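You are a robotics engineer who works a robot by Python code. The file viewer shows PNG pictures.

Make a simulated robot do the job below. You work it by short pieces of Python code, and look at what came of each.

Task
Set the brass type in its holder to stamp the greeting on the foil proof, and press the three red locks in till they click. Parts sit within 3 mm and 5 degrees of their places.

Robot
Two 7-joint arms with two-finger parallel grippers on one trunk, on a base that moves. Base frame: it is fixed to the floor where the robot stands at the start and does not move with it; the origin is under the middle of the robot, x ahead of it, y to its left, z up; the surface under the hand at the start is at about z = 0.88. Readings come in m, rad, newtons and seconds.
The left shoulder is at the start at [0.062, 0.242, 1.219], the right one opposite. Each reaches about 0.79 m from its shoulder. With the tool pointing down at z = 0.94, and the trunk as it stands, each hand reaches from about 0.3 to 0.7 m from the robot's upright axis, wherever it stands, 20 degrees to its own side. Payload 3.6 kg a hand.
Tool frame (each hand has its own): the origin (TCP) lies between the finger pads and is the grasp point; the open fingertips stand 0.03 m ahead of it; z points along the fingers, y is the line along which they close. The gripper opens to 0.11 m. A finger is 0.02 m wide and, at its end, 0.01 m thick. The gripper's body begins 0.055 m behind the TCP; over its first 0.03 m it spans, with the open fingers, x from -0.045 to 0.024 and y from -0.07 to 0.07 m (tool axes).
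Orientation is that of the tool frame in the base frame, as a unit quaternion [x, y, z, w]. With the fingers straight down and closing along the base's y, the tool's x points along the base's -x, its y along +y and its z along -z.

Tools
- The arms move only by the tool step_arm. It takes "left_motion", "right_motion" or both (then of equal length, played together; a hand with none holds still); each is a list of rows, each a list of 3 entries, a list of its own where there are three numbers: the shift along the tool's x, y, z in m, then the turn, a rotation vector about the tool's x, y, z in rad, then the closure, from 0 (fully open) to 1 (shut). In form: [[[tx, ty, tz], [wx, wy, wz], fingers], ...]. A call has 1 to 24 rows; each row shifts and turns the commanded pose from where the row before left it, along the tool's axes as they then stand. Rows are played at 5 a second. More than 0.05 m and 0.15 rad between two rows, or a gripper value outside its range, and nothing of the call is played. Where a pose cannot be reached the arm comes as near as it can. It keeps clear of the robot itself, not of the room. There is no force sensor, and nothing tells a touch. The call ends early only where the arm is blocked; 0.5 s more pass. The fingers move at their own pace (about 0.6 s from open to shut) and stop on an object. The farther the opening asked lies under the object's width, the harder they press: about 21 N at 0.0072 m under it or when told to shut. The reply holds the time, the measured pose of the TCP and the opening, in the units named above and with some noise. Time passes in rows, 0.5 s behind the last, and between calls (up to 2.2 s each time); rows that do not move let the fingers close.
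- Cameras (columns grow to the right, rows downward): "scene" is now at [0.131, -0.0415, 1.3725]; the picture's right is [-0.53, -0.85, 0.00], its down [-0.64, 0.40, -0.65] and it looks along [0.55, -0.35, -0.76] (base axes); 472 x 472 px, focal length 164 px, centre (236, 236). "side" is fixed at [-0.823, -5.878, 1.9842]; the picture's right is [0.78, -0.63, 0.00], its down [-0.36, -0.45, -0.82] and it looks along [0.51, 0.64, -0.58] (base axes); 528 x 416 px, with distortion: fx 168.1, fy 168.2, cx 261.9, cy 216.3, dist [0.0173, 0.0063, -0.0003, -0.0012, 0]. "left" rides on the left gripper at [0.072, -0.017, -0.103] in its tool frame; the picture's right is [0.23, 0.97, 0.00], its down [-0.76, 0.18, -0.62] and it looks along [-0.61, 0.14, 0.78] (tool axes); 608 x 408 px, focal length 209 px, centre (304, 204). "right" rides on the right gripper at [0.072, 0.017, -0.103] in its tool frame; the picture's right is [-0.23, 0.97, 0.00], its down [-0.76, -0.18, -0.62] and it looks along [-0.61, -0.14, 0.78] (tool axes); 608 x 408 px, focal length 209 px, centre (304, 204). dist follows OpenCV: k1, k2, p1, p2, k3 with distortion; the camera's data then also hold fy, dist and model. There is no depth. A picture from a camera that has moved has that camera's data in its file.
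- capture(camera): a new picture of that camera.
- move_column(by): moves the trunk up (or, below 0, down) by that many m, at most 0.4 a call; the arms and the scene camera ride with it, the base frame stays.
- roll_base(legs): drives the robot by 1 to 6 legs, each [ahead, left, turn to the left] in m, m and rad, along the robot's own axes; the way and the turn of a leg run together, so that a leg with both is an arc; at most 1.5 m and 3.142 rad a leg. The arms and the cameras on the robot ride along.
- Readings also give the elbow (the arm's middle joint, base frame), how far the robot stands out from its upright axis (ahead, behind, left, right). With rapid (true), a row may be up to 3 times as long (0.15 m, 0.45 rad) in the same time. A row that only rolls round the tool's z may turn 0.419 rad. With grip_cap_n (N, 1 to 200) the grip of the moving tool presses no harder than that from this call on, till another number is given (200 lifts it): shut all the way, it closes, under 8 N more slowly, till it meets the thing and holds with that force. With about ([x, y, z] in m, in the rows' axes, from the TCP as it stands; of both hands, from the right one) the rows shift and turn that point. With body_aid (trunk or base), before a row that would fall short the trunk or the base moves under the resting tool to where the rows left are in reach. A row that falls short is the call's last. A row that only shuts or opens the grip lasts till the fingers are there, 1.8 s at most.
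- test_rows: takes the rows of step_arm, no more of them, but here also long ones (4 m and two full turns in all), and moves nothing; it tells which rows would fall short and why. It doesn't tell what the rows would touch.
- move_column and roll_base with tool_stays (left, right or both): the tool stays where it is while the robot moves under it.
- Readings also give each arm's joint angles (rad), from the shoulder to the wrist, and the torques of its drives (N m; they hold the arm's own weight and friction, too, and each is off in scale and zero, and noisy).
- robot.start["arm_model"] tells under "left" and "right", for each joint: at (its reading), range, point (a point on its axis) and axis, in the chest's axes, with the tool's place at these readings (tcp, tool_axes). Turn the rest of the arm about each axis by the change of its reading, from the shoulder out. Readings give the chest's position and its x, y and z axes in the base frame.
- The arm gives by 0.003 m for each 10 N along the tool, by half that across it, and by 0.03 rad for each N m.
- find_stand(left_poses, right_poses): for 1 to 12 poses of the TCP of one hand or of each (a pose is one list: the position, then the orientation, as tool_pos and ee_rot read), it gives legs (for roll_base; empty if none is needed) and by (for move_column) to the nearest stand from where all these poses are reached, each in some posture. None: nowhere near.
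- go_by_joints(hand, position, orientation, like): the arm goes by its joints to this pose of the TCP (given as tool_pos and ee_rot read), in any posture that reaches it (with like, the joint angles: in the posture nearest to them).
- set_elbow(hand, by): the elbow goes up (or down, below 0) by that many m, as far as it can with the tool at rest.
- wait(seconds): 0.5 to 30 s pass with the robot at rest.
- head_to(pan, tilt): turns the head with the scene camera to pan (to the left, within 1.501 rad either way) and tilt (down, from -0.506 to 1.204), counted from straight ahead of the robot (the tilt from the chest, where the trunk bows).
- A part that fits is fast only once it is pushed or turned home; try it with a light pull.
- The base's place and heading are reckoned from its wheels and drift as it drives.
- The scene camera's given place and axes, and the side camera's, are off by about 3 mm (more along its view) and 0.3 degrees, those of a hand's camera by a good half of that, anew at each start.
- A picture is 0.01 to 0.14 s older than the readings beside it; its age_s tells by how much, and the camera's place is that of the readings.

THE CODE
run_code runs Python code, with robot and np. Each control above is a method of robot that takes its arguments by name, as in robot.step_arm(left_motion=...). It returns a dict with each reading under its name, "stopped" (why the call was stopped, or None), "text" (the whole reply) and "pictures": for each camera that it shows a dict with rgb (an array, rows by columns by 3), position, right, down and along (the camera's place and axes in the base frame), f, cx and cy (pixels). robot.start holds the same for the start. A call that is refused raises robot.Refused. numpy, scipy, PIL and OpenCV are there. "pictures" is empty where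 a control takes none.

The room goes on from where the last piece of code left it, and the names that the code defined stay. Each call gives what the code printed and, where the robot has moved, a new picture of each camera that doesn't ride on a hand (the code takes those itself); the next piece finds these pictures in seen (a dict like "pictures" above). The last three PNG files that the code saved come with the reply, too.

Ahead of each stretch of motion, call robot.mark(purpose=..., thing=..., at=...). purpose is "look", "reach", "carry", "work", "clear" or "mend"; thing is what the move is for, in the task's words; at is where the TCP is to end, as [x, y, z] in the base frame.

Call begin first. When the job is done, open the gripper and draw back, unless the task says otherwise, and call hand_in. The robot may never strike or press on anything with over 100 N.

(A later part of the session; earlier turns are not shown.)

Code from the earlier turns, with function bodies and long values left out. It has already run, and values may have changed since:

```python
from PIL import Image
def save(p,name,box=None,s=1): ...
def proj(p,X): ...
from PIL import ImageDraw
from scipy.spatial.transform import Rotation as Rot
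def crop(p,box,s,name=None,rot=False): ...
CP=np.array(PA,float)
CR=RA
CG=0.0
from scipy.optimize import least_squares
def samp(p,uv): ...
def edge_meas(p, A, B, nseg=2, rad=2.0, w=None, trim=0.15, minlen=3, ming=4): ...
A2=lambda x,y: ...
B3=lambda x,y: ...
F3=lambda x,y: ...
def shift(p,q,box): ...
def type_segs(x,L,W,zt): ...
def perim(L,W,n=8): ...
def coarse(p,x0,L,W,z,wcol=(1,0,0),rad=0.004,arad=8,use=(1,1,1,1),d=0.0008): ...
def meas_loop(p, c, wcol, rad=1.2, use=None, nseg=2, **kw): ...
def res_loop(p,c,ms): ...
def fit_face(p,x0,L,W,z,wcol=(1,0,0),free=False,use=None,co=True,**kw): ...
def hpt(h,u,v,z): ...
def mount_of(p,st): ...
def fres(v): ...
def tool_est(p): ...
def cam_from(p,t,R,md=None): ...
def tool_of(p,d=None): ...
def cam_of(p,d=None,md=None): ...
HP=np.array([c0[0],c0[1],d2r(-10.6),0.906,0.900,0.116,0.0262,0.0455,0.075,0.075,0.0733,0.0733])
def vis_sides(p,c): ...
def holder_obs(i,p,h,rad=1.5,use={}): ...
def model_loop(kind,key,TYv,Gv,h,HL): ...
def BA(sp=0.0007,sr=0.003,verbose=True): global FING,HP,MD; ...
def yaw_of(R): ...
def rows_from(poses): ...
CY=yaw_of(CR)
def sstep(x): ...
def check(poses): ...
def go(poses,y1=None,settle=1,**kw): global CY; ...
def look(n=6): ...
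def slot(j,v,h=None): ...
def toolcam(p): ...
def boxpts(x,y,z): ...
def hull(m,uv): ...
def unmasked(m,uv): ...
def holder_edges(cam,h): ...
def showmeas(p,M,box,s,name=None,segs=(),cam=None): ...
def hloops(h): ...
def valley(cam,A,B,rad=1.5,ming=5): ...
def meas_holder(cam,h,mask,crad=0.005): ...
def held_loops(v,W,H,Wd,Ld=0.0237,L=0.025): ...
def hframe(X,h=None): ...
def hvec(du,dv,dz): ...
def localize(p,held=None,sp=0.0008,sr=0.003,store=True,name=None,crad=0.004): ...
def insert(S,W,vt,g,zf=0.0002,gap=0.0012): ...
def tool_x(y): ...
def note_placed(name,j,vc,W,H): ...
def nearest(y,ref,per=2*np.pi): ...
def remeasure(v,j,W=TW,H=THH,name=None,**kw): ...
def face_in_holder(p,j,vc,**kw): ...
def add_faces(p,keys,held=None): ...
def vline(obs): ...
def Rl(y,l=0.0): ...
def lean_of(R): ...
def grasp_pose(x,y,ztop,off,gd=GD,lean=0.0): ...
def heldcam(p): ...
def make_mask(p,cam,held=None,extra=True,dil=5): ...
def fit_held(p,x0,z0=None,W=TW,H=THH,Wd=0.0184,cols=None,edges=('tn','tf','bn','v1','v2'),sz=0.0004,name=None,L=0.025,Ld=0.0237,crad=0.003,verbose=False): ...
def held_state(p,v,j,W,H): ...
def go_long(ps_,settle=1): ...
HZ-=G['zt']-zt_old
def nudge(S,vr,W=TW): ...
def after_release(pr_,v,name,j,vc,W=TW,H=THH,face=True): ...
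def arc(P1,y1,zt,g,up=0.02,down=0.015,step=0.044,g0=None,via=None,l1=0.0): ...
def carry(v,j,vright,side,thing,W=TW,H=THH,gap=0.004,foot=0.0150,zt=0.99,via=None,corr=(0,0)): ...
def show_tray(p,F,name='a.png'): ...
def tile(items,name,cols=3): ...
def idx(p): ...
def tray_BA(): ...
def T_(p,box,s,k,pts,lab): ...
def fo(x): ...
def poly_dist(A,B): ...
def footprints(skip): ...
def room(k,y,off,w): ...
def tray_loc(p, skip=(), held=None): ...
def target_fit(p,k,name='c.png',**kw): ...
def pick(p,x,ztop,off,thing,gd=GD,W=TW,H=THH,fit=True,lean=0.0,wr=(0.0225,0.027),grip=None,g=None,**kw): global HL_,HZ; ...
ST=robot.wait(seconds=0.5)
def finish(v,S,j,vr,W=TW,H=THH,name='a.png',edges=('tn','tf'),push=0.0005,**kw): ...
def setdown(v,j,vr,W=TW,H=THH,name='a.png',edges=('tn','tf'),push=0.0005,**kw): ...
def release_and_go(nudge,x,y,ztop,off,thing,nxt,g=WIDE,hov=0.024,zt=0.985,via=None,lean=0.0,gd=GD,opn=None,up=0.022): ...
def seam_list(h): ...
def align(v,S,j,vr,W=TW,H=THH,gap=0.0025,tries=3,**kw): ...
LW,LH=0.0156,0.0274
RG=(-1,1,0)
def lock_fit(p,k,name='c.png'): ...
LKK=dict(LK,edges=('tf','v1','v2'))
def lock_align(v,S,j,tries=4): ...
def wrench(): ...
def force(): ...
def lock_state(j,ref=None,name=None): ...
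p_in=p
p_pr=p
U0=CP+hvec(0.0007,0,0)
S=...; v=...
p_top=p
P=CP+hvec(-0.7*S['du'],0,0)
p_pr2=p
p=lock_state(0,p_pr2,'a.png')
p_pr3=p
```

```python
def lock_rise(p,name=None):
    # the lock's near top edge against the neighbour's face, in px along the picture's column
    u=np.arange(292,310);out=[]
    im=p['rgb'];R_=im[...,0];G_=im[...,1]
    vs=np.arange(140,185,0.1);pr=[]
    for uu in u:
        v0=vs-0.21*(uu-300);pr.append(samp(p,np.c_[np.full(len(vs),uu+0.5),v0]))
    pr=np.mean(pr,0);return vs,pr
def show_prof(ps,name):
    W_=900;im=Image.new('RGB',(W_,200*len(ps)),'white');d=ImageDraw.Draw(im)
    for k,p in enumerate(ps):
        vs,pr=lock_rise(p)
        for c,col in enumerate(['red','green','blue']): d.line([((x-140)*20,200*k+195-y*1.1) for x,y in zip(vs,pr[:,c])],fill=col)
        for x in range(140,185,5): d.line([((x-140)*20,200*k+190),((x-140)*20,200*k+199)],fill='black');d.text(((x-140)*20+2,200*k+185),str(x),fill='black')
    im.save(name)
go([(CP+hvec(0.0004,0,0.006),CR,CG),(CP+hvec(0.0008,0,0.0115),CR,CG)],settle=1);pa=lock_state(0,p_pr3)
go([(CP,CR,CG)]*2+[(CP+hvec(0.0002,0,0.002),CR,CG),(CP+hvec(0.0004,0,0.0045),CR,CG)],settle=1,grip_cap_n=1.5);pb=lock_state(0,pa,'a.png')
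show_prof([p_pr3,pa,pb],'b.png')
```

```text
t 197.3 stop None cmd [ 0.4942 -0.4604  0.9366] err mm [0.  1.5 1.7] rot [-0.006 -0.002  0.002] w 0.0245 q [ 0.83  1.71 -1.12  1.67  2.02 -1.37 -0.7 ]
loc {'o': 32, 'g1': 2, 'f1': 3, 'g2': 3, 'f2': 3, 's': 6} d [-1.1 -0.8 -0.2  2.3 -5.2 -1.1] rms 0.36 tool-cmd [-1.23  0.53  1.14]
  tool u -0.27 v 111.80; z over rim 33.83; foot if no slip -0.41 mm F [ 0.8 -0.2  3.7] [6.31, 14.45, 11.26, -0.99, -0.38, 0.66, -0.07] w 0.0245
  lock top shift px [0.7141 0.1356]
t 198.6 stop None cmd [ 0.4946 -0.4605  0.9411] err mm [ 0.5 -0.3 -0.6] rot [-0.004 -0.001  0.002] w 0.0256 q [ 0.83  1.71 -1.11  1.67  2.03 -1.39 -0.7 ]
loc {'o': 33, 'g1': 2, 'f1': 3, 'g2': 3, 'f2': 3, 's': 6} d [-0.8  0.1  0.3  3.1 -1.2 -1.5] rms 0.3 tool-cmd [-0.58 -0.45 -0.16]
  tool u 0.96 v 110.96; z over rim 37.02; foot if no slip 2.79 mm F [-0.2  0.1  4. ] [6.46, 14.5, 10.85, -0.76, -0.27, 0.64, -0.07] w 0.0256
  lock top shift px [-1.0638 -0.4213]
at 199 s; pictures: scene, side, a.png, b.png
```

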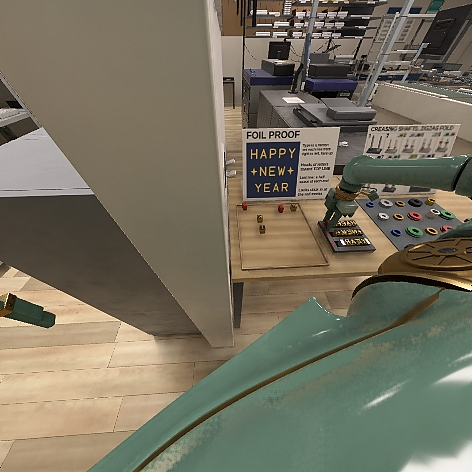

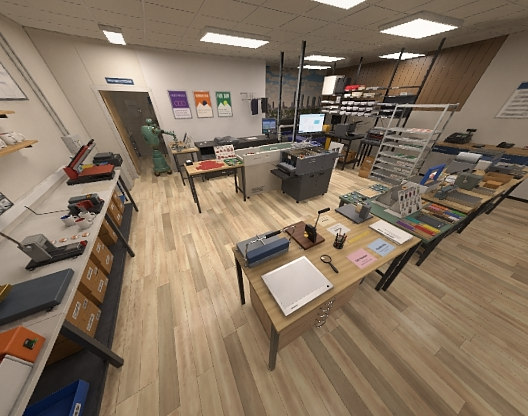

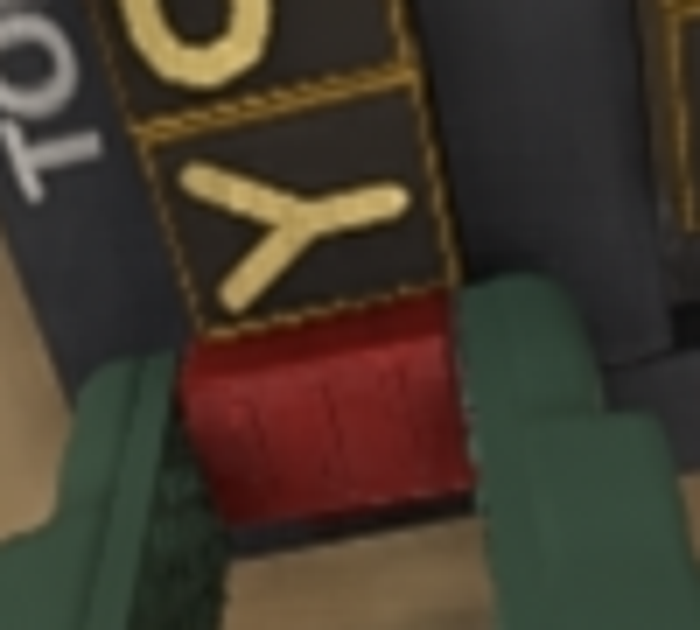

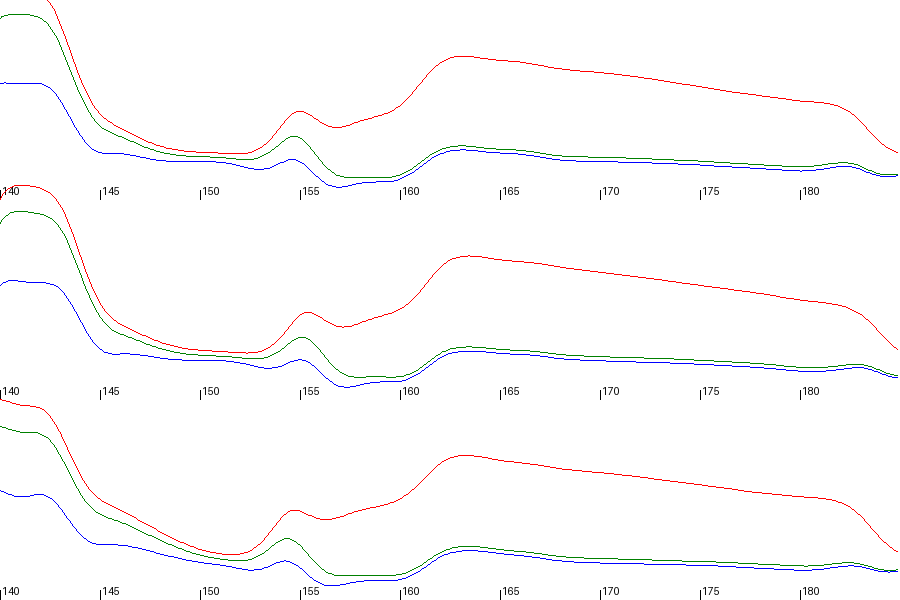

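```python
go([(CP+hvec(-0.0005,0.0003,0.0035),CR,CG)],settle=1);pc=lock_state(0,pb,'a.png')
show_prof([pa,pb,pc],'b.png')
```

```text
t 199.3 stop None cmd [ 0.4941 -0.4601  0.9446] err mm [ 1.2  0.8 -0.7] rot [-0.005 -0.004  0.002] w 0.0256 q [ 0.83  1.72 -1.1   1.68  2.04 -1.4  -0.69]
loc {'o': 30, 'g1': 2, 'f1': 3, 'g2': 3, 'f2': 3, 's': 6} d [-1.2 -0.7  0.5  1.7 -1.8 -0.5] rms 0.35 tool-cmd [-0.52 -0.31  0.14]
  tool u 0.50 v 111.41; z over rim 40.83; foot if no slip 6.59 mm F [0.2 0.3 2.9] [6.55, 13.86, 10.56, -0.9, -0.08, 0.12, -0.06] w 0.0256
  lock top shift px [ 0.02   -0.3947]
at 199 s; pictures: scene, side, a.png, b.png
```

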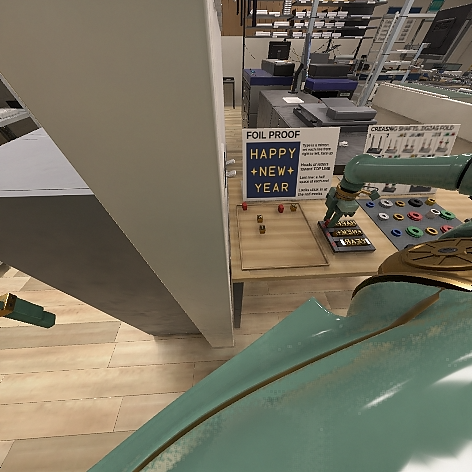

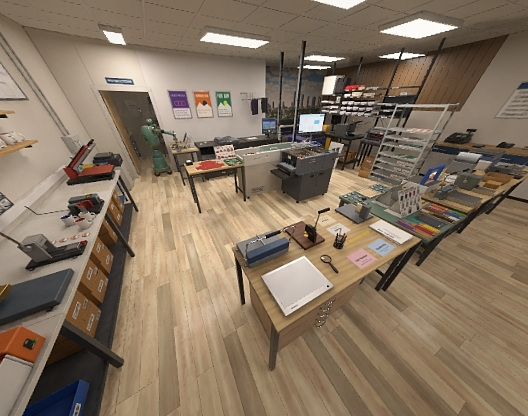

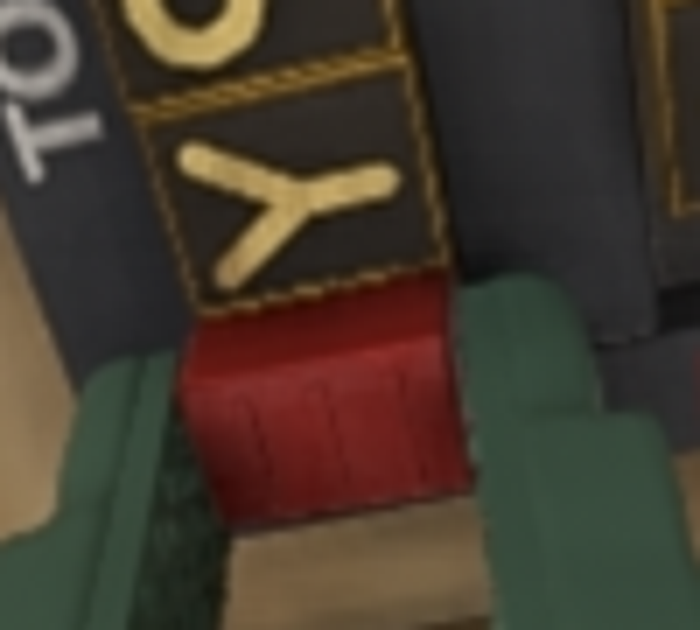

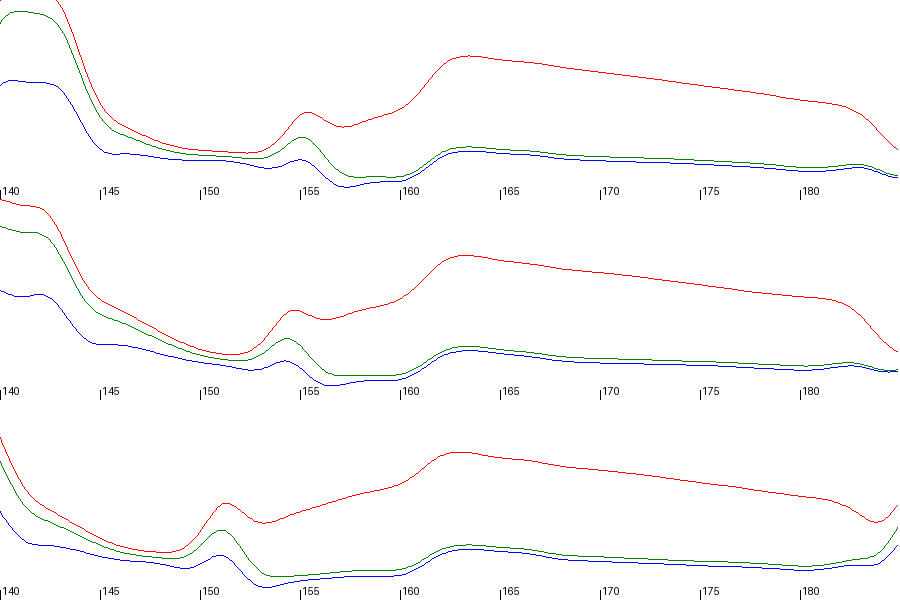

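```python
robot.mark(purpose='mend',thing='red lock',at=list(CP))
B=CP+hvec(0,0.0008,0.030)
go([(CP,CR,CG),(CP+hvec(0,0.0003,0.008),CR,CG),(B,CR,CG),(B,CR,CG),(B+hvec(0,0.0012,-0.012),CR,CG),(B+hvec(0,0.0012,-0.021),CR,CG)],settle=2,grip_cap_n=200)
p=look(8);localize(p,(0.003,HZ,LW,LH))
v=fit_held(p,0.0032,W=LW,H=LH,crad=0.0012,name='b.png',**LKK);S=held_state(p,v,0,LW,LH)
```

```text
t 200.9 stop None cmd [ 0.4945 -0.4581  0.9536] err mm [-1.1 -0.3 -1. ] rot [-0.003 -0.003  0.002] w 0.0249 q [ 0.83  1.73 -1.08  1.69  2.05 -1.42 -0.68]
loc {'o': 30, 'g1': 3, 'f1': 3, 'g2': 3, 'f2': 3, 's': 6} d [ 0.2 -0.4  0.5  1.1 -1.8 -0.4] rms 0.34 tool-cmd [-1.03 -0.65  0.25]
held mm [ 3.22  0.77 17.33] deg [0.1 0.2] tf0.2 tf-0.3 v10.2 v2-0.4
  line 0 du -0.57 (foot -0.50); right side top 101.94 foot 101.86; over floor 15.79 mm; yaw -0.16 deg
at 201 s; pictures: scene, side, b.png
```

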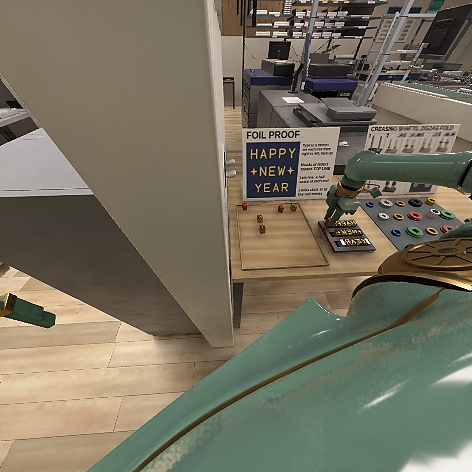

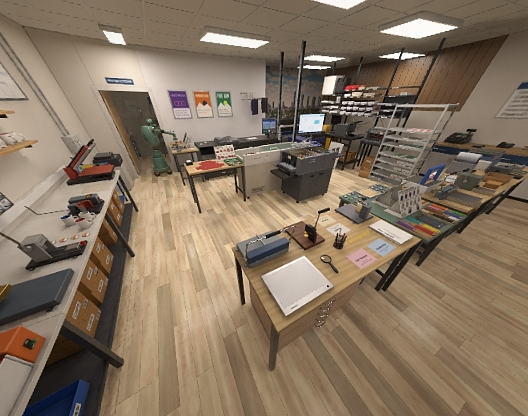

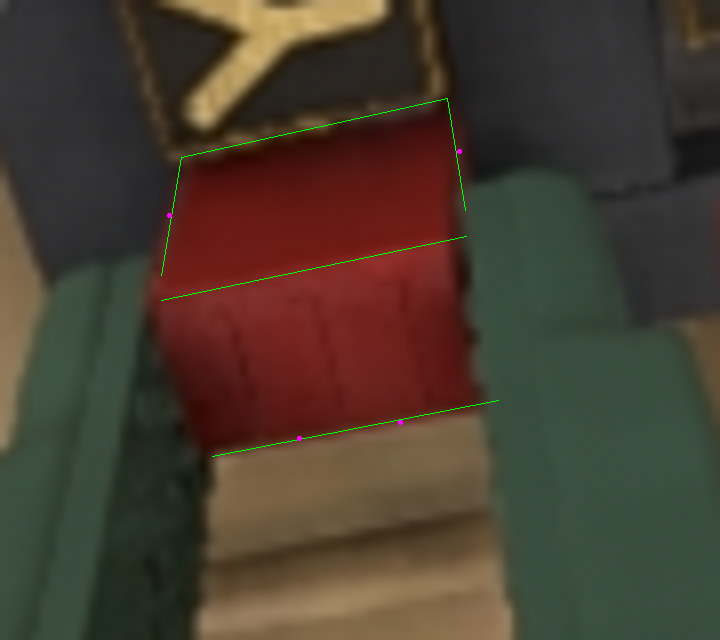

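```python
def lock_pts(u):
    Rm=Rot.from_rotvec(u[3:6]);f=lambda a,b,c:Rm.apply(np.array([a,b,c]))+u[:3];W,L,H=LW,0.025,LH
    return {'tn':(f(W/2,-L/2,0),f(W/2,L/2,0),[1,0,0],(-1,-1,-1)),'tf':(f(-W/2+0.0002,-L/2,0),f(-W/2+0.0002,L/2,0),[-1,0,0],RG),'bn':(f(W/2,-L/2,H),f(W/2,L/2,H),[1,0,1],RG),
      'v1':(f(W/2,-L/2,0),f(W/2,-L/2,H),[0,-1,0],RG),'v2':(f(W/2,L/2,0),f(W/2,L/2,H),[0,1,0],RG),'t1':(f(W/2,-L/2,0),f(-W/2,-L/2,0),[0,-1,0],RG),'t2':(f(W/2,L/2,0),f(-W/2,L/2,0),[0,1,0],RG)}
def fit_lock6(p,u0,edges=('tn','tf','v1','v2','t1','t2'),name=None,sz=0.0007):
    tc=toolcam(p);u=np.array(u0,float)
    for it in range(3):
        E=lock_pts(u);M=[]
        for k in edges:
            A,B,od,col=E[k];uv=proj(tc,np.array([A,B]));nn=np.array([-(uv[1]-uv[0])[1],(uv[1]-uv[0])[0]]);sg=np.sign(nn@(proj(tc,A+np.array(od)*1e-4)-uv[0]))
            M+=[(k,)+m for m in edge_meas(tc,A,B,3,2.0,sg*np.array(col,float),trim=0.15,ming=6)]
        def f(x):
            E=lock_pts(x);return np.r_[[(proj(tc,E[m[0]][0]*(1-m[1])+E[m[0]][1]*m[1])-m[2])@m[3]/0.3 for m in M],(x[:3]-u0[:3])/[0.003,0.003,sz],x[3:]/[0.08,0.03,0.05]]
        r=least_squares(f,u,loss='soft_l1',x_scale=1e-3);u=r.x
    print('lock mm',np.round(u[:3]*1e3,2),'deg',np.round(np.degrees(u[3:]),1),'rms',round(float(np.sqrt(np.mean(r.fun[:len(M)]**2))*0.3),2))
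    if name: showmeas(p,[M],(262,128,352,208),8,name,[e[:2] for e in lock_pts(u).values()],tc)
    return u
def lock_in_holder(p,u,j):
    t,R=tool_of(p);Rb=R*Rot.from_rotvec(u[3:]);top=t+R.apply(u[:3]);bot=top+Rb.apply([0,0,LH]);a,b=hframe(top),hframe(bot)
    dy=(yaw_of(Rb)-HP[2])%np.pi-np.pi/2
    print('  top du %.2f v %.2f | foot du %.2f v %.2f (centres) over floor %.2f yaw %.1f'%((a[0]-(1-j)*HP[7])*1e3,a[1]*1e3,(b[0]-(1-j)*HP[7])*1e3,b[1]*1e3,(b[2]-HP[4])*1e3,np.degrees(dy)))
    return dict(du=(a[0]+b[0])/2-(1-j)*HP[7],dub=b[0]-(1-j)*HP[7],vt=a[1],vb=b[1],zb=b[2]-HP[4],dyaw=dy)
u0=np.array([0.0032,0,HZ,0,0,0])
u=fit_lock6(p,u0,name='a.png');S=lock_in_holder(p,u,0)
for q_,n_ in [(p_in,'first, seated'),(p_pr,'first, pressed'),(p_top,'second, top'),(p_pr2,'second, pressed'),(p_pr3,'harder'),(pa,'eased'),(pb,'pull'),(pc,'pull2')]:
    print(n_);lock_in_holder(q_,fit_lock6(q_,u0,edges=('tn','t1','t2','v1','v2') if q_ in () else ('tn','t1','t2')),0)
```

```text
lock mm [ 3.38 -0.54 17.2 ] deg [-5.2 -0.1  0.9] rms 0.21
  top du 0.68 v 109.59 | foot du -1.68 v 109.64 (centres) over floor 16.03 yaw -0.8
first, seated
lock mm [ 2.9  -0.53 17.87] deg [-3.8  0.  -0.6] rms 0.3
  top du 0.13 v 108.49 | foot du -1.50 v 108.58 (centres) over floor 0.32 yaw 0.7
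first, pressed
lock mm [ 2.85 -0.54 17.91] deg [-3.8 -0.  -0.5] rms 0.28
  top du 0.25 v 108.59 | foot du -1.27 v 108.67 (centres) over floor -0.07 yaw 0.6
second, top
lock mm [ 3.62 -0.29 18.11] deg [-3.8 -0.1 -1.3] rms 0.35
  top du -0.11 v 107.21 | foot du -1.86 v 107.31 (centres) over floor 12.43 yaw 1.3
second, pressed
lock mm [ 3.42 -0.39 18.03] deg [-4.5 -0.1 -1.1] rms 0.34
  top du -0.06 v 108.34 | foot du -2.03 v 108.42 (centres) over floor 0.51 yaw 1.1
harder
lock mm [ 3.26 -0.4  17.74] deg [-1.2  0.1 -0.1] rms 0.25
  top du 0.10 v 108.57 | foot du -0.11 v 108.47 (centres) over floor -0.02 yaw 0.0
eased
lock mm [ 2.97 -0.53 17.82] deg [-2.5  0.1 -0.3] rms 0.27
  top du 0.39 v 108.83 | foot du -0.61 v 108.77 (centres) over floor -0.78 yaw 0.3
pull
lock mm [ 3.23 -0.31 17.44] deg [-0.7  0.2  0.4] rms 0.13
  top du 1.31 v 107.72 | foot du 1.04 v 107.61 (centres) over floor 2.77 yaw -0.4
pull2
lock mm [ 3.22 -0.44 17.57] deg [-1.9  0.2  0.1] rms 0.11
  top du 1.05 v 108.18 | foot du 0.33 v 108.08 (centres) over floor 6.46 yaw -0.0
at 201 s; pictures: a.png
```

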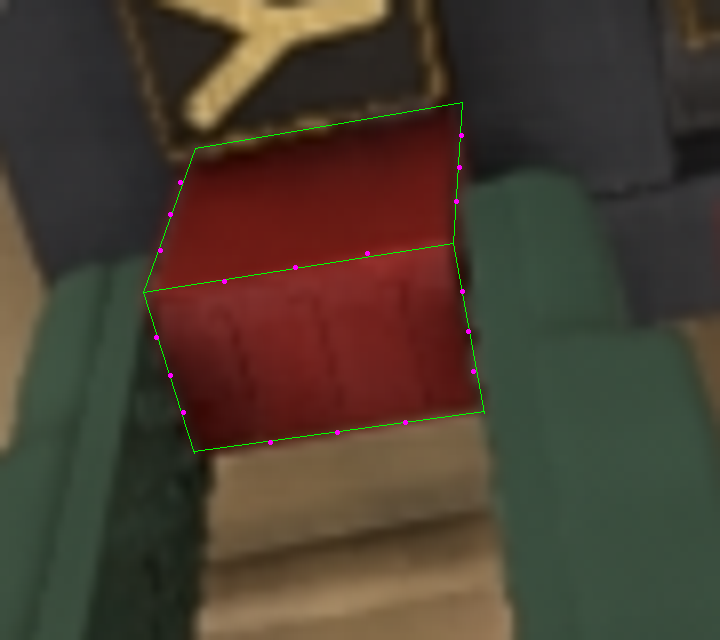

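```python
import inspect
print(CP,CY,CG,HP,HZ)
p=look(4)
save(p['rgb'],'cur') if False else None
from PIL import Image
Image.fromarray(np.clip(p['rgb'],0,255).astype(np.uint8)).resize((1216,816),Image.LANCZOS).save('cur.png')
```

```text
[ 0.4945 -0.4581  0.9536] 1.3794455889302606 0.8454545454545455 [ 0.438  -0.5035 -0.1909  0.9039  0.8933  0.1171  0.0264  0.046   0.0765  0.0763  0.0737  0.0737] 0.017428388525264182
at 201 s; pictures: cur.png
```

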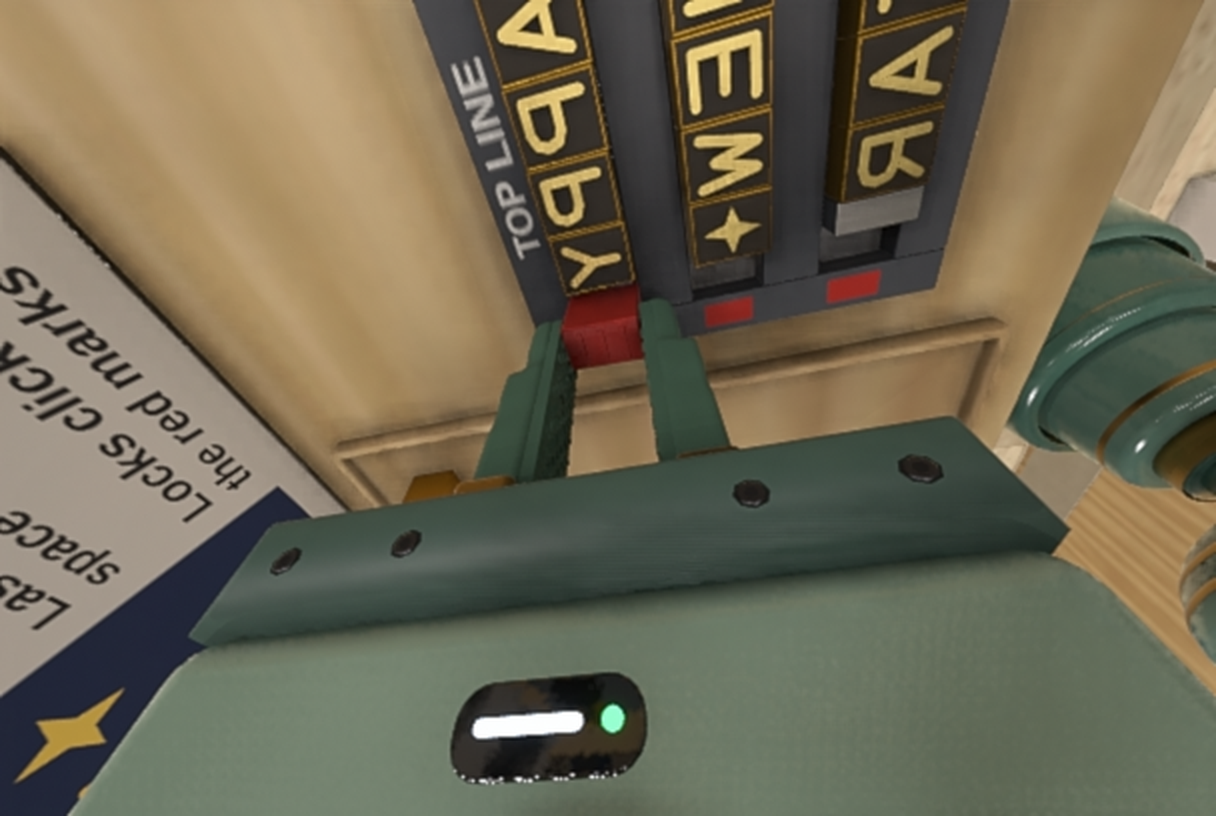

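```python
p=look(16);localize(p,(0.003,HZ,LW,LH))
crop(p,(255,105,365,200),10,'a.png')
crop(p,(335,85,465,175),9,'b.png')
u=fit_lock6(p,u,name='c.png');S=lock_in_holder(p,u,0)
print(ST)
```

```text
loc {'o': 30, 'g1': 3, 'f1': 3, 'g2': 3, 'f2': 3, 's': 6} d [ 0.2 -0.4  0.5  1.1 -1.8 -0.4] rms 0.34 tool-cmd [-1.03 -0.66  0.25]
lock mm [ 3.46 -0.52 17.05] deg [-5.3 -0.1  0.7] rms 0.2
  top du 0.66 v 109.51 | foot du -1.73 v 109.55 (centres) over floor 16.18 yaw -0.7
{'stopped': None, 'text': "clock: 200.9\nleft_tool_pos: [0.2602, 0.3402, 1.0993]\nleft_ee_rot: [-0.158, 0.987, 0.0, -0.001]\nleft_grip_width: 0.1101\nleft_joint angles: [1.758, 1.068, -1.375, 2.297, 2.52, -2.161, 2.002]\nleft_joint torques: [11.63, 0.31, 7.21, -0.61, 0.04, -0.02, 0.01]\nleft_elbow: [0.0699, 0.5502, 1.2372]\nright_tool_pos: [0.4934, -0.4584, 0.9526]\nright_ee_rot: [-0.637, 0.771, -0.002, 0.0]\nright_grip_width: 0.0249\nright_joint angles: [0.829, 1.728, -1.079, 1.691, 2.054, -1.421, -0.677]\nright_joint torques: [5.88, 14.82, 10.06, -0.28, -0.11, 0.06, -0.07]\nright_elbow: [0.2269, -0.5098, 1.2475]\nright joints allow a turn about the tool's z of: [3.665, -2.269]\ntrunk travel left (down, up): [-0.333, 0.43]\nrobot x, y, heading: [-0.0013, -0.0016, 0.32]\nstands out: [0.411, 0.298, 0.566, 0.67]\nchest position: [0.0413, 0.014, 1.2224]\nchest axes: [[0.9434, 0.3097, -0.1183], [-0.3119, 0.9501, 0.0001], [0.1125, 0.0368, 0.993]]\nhead pan, tilt: [-0.562, 0.86]", 'clock': 200.9, 'left_tool_pos': [0.2602, 0.3402, 1.0993], 'left_ee_rot': [-0.158, 0.987, 0.0, -0.001], 'left_grip_width': 0.1101, 'left_joint angles': [1.758, 1.068, -1.375, 2.297, 2.52, -2.161, 2.002], 'left_joint torques': [11.63, 0.31, 7.21, -0.61, 0.04, -0.02, 0.01], 'left_elbow': [0.0699, 0.5502, 1.2372], 'right_tool_pos': [0.4934, -0.4584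, 0.9526], 'right_ee_rot': [-0.637, 0.771, -0.002, 0.0], 'right_grip_width': 0.0249, 'right_joint angles': [0.829, 1.728, -1.079, 1.691, 2.054, -1.421, -0.677], 'right_joint torques': [5.88, 14.82, 10.06, -0.28, -0.11, 0.06, -0.07], 'right_elbow': [0.2269, -0.5098, 1.2475], "right joints allow a turn about the tool's z of": [3.665, -2.269], 'trunk travel left (down, up)': [-0.333, 0.43], 'robot x, y, heading': [-0.0013, -0.0016, 0.32], 'stands out': [0.411, 0.298, 0.566, 0.67], 'chest position': [0.0413, 0.014, 1.2224], 'chest axes': [[0.9434, 0.3097, -0.1183], [-0.3119, 0.9501, 0.0001], [0.1125, 0.0368, 0.993]], 'head pan, tilt': [-0.562, 0.86], 'pictures': {}}
at 201 s; pictures: a.png, b.png, c.png
```

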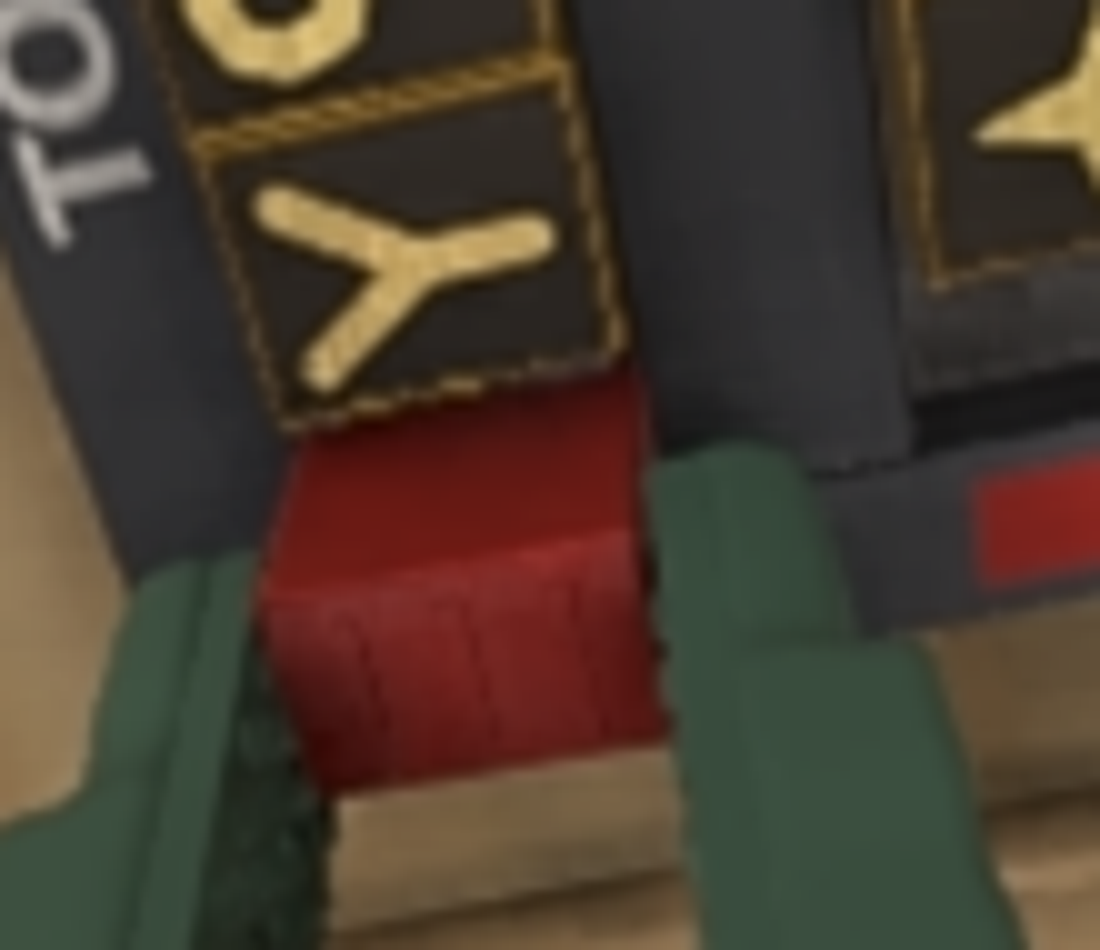

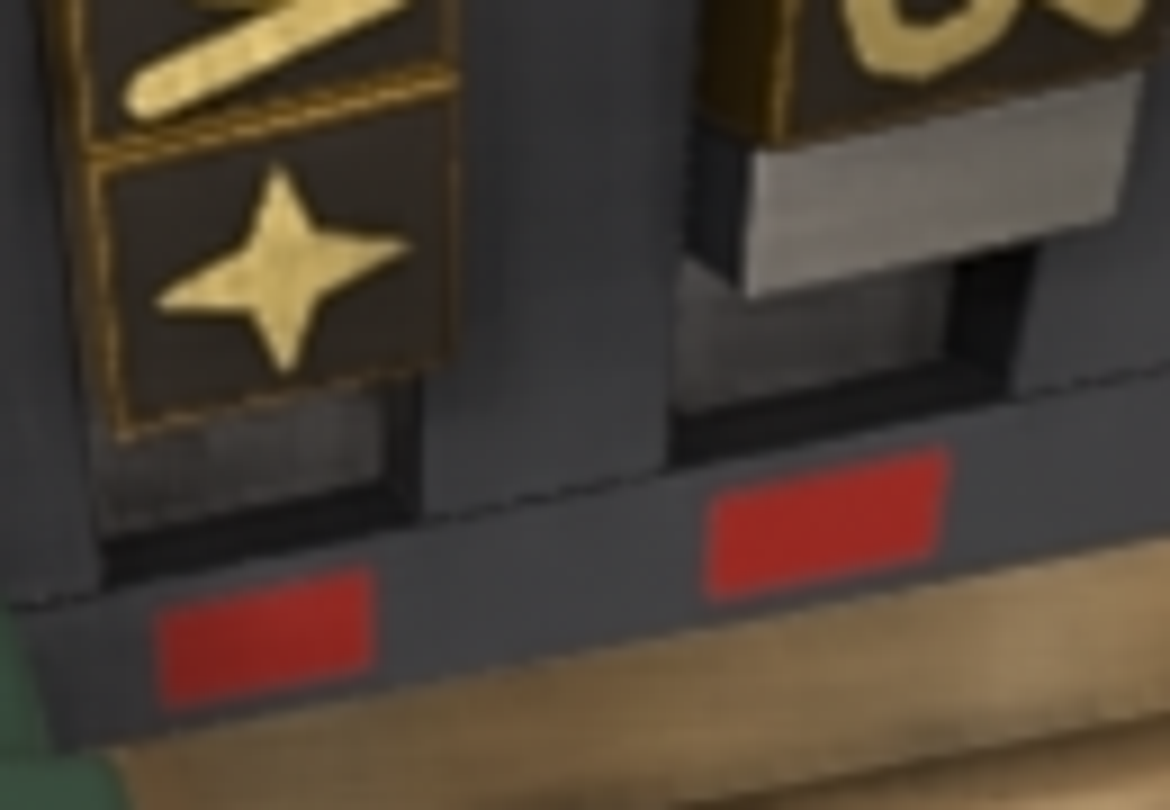

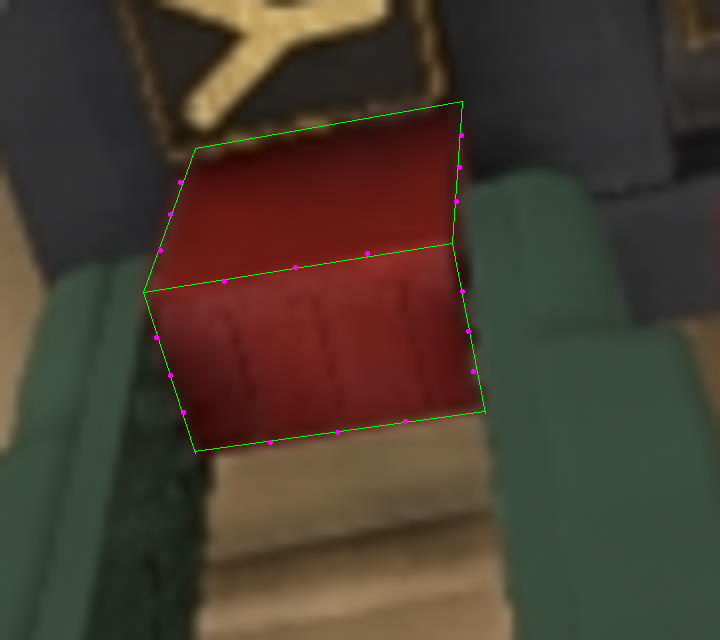

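```python
robot.mark(purpose='mend',thing='red lock',at=list(CP+hvec(0.0013,-0.0011,-0.012)))
go([(CP+hvec(0.0013,-0.0011,-0.0028),CR,CG)],settle=1,quiet=True)
p=look(12);localize(p,(0.003,HZ,LW,LH))
u=fit_lock6(p,u,name='c.png');S=lock_in_holder(p,u,0)
crop(p,(255,105,365,200),8,'a.png');print(force())
```

```text
loc {'o': 30, 'g1': 3, 'f1': 3, 'g2': 3, 'f2': 3, 's': 6} d [-0.9 -0.9  0.1  1.1 -1.  -0.8] rms 0.33 tool-cmd [-1.25  0.62  0.95]
lock mm [ 3.44 -0.52 17.08] deg [-5.2 -0.2  0.6] rms 0.18
  top du 1.48 v 109.64 | foot du -0.92 v 109.72 (centres) over floor 14.05 yaw -0.5
[-2.3  0.1  3.4]
at 201 s; pictures: scene, side, c.png, a.png
```

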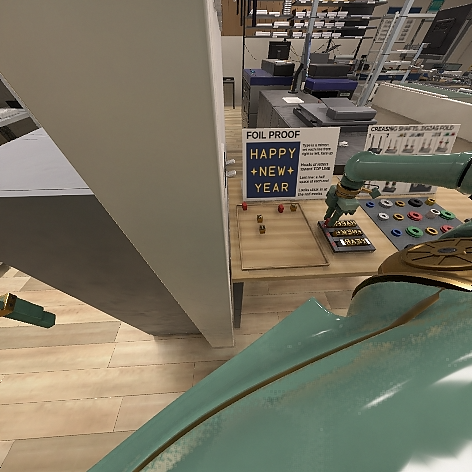

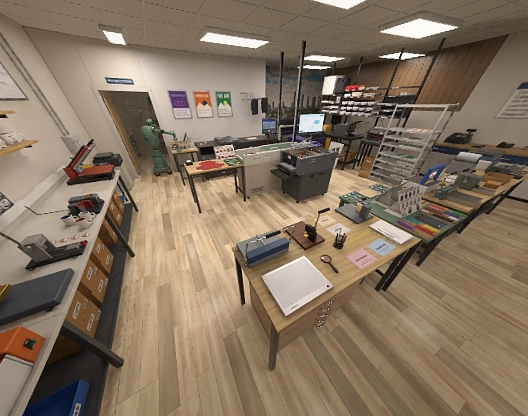

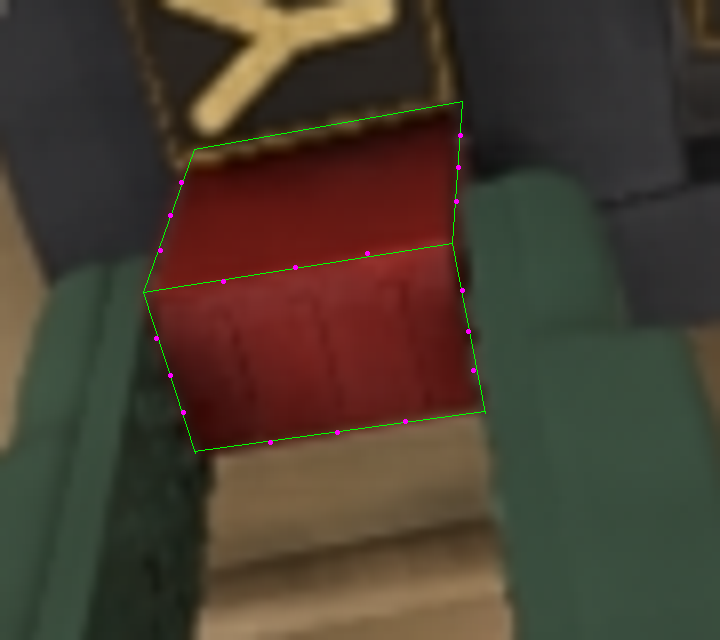

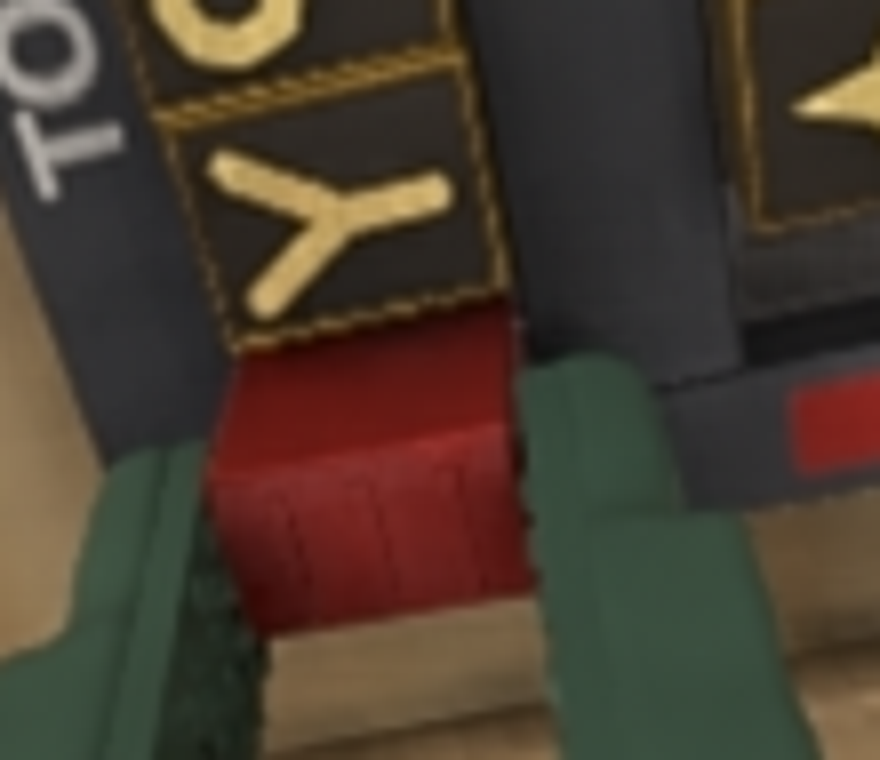

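```python
go([(CP+hvec(0.0007,-0.0013,-0.0008),CR,CG)],settle=1,quiet=True)
p=look(12);localize(p,(0.003,HZ,LW,LH))
u=fit_lock6(p,u,name='c.png');S=lock_in_holder(p,u,0)
crop(p,(255,105,365,200),8,'a.png');print(force())
```

```text
loc {'o': 30, 'g1': 3, 'f1': 3, 'g2': 3, 'f2': 3, 's': 6} d [-0.6  0.1  0.4  1.5 -0.4 -2.5] rms 0.34 tool-cmd [-0.87  0.71  0.56]
lock mm [ 3.57 -0.49 16.85] deg [-5.8  0.2  0.5] rms 0.23
  top du 2.52 v 108.37 | foot du -0.10 v 108.25 (centres) over floor 13.12 yaw -0.5
[-3.2 -0.6  3.7]
at 202 s; pictures: scene, side, c.png, a.png
```

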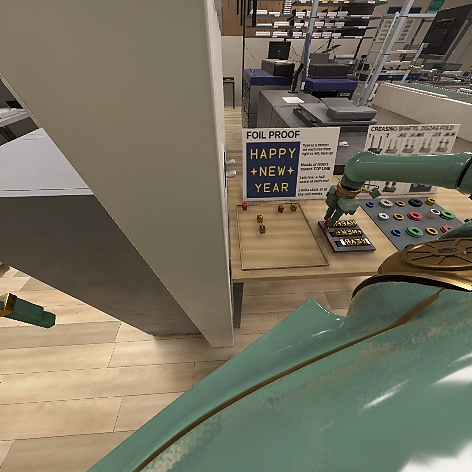

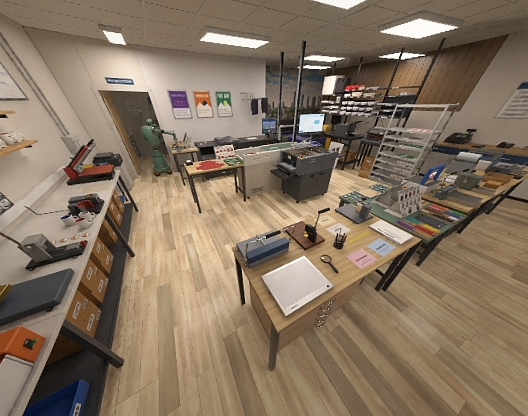

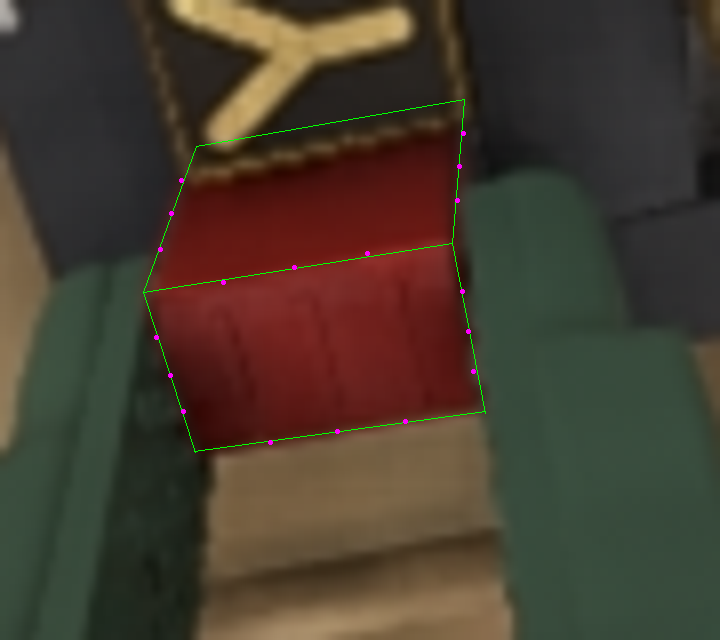

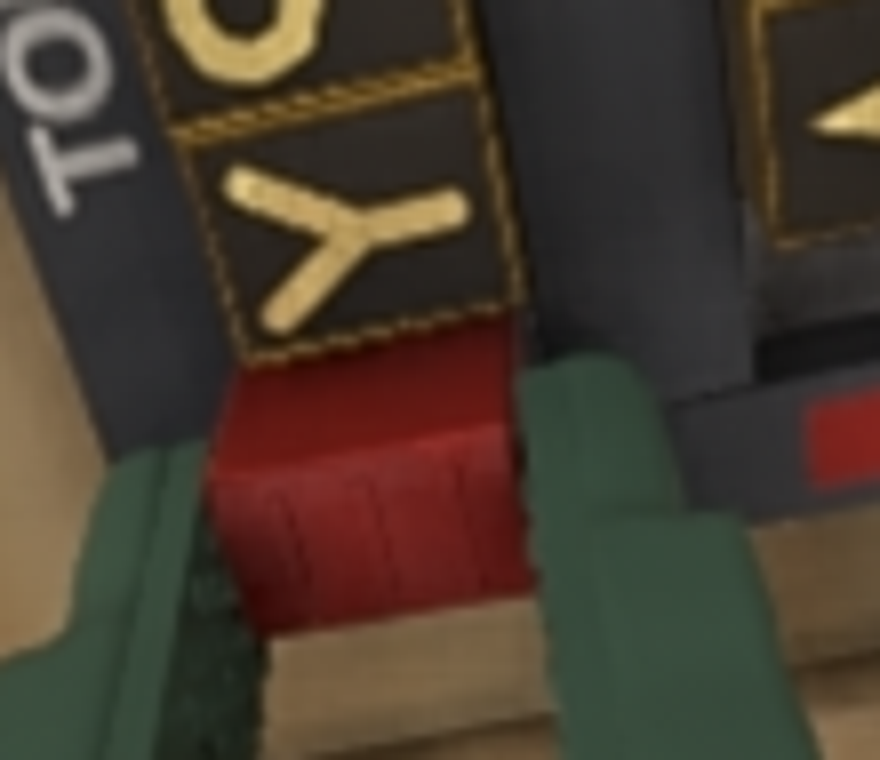

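```python
P0=CP.copy()
go([(P0+hvec(0,0,-0.004),CR,CG),(P0+hvec(-0.0006,0,-0.0092),CR,CG)],settle=1,quiet=True)
p=look(12);localize(p,(0.003,HZ,LW,LH))
try:
    u1=fit_lock6(p,u,edges=('tn','tf','t1','t2'),name='c.png');S=lock_in_holder(p,u,0)
except Exception as e: print(e)
crop(p,(255,105,365,200),8,'a.png');print(force())
```

```text
loc {'o': 30, 'g1': 3, 'f1': 3, 'g2': 3, 'f2': 3, 's': 6} d [-0.9 -0.   0.4  2.9 -2.2 -1.2] rms 0.4 tool-cmd [-1.32 -0.27  6.34]
lock mm [ 3.17 -0.44 17.06] deg [-4.1 -1.  -0.5] rms 0.21
  top du 1.74 v 107.27 | foot du -0.78 v 107.09 (centres) over floor 9.70 yaw -0.6
[  3.4  -0.7 -13.4]
at 203 s; pictures: scene, side, c.png, a.png
```

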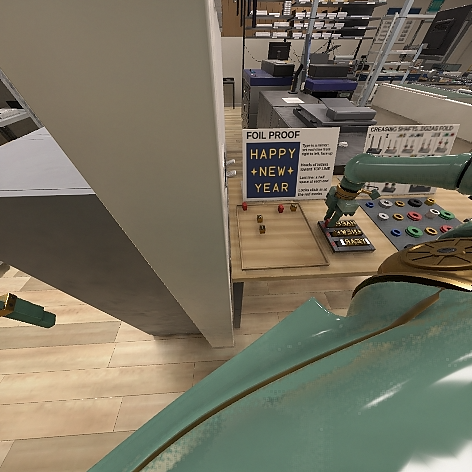

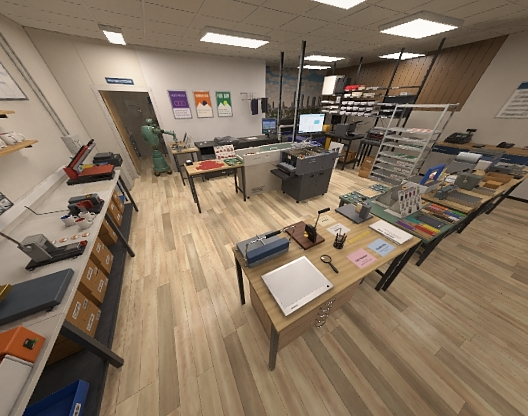

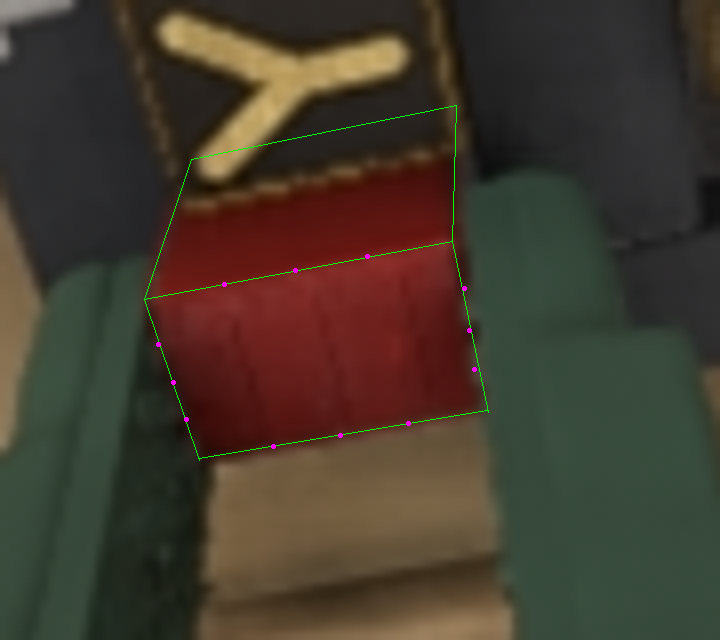

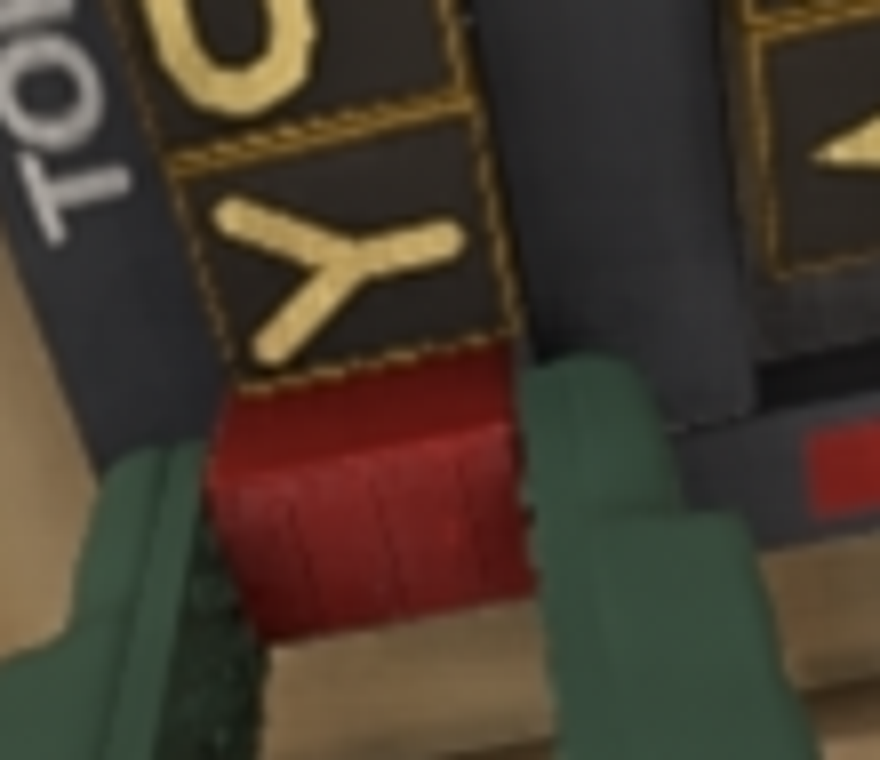

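```python
P0=CP.copy()
go([(P0+hvec(0.0013,0.0007,0.0045),CR,CG)],settle=1,quiet=True)
p=look(12);localize(p,(0.003,HZ,LW,LH))
try:
    u1=fit_lock6(p,u,edges=('tn','tf','t1','t2'),name='c.png');S=lock_in_holder(p,u,0)
except Exception as e: print(e)
crop(p,(255,105,365,200),8,'a.png');print(force())
```

```text
loc {'o': 30, 'g1': 3, 'f1': 3, 'g2': 3, 'f2': 3, 's': 6} d [-0.8 -0.1 -0.3  2.2 -4.8  0.1] rms 0.4 tool-cmd [-2.93 -0.66  1.33]
lock mm [ 3.04 -0.48 17.1 ] deg [-4.6 -1.7 -0.9] rms 0.26
  top du 1.37 v 107.28 | foot du -1.41 v 107.08 (centres) over floor 9.21 yaw -0.6
[ 6.8  0.1 -2.5]
at 203 s; pictures: scene, side, c.png, a.png
```

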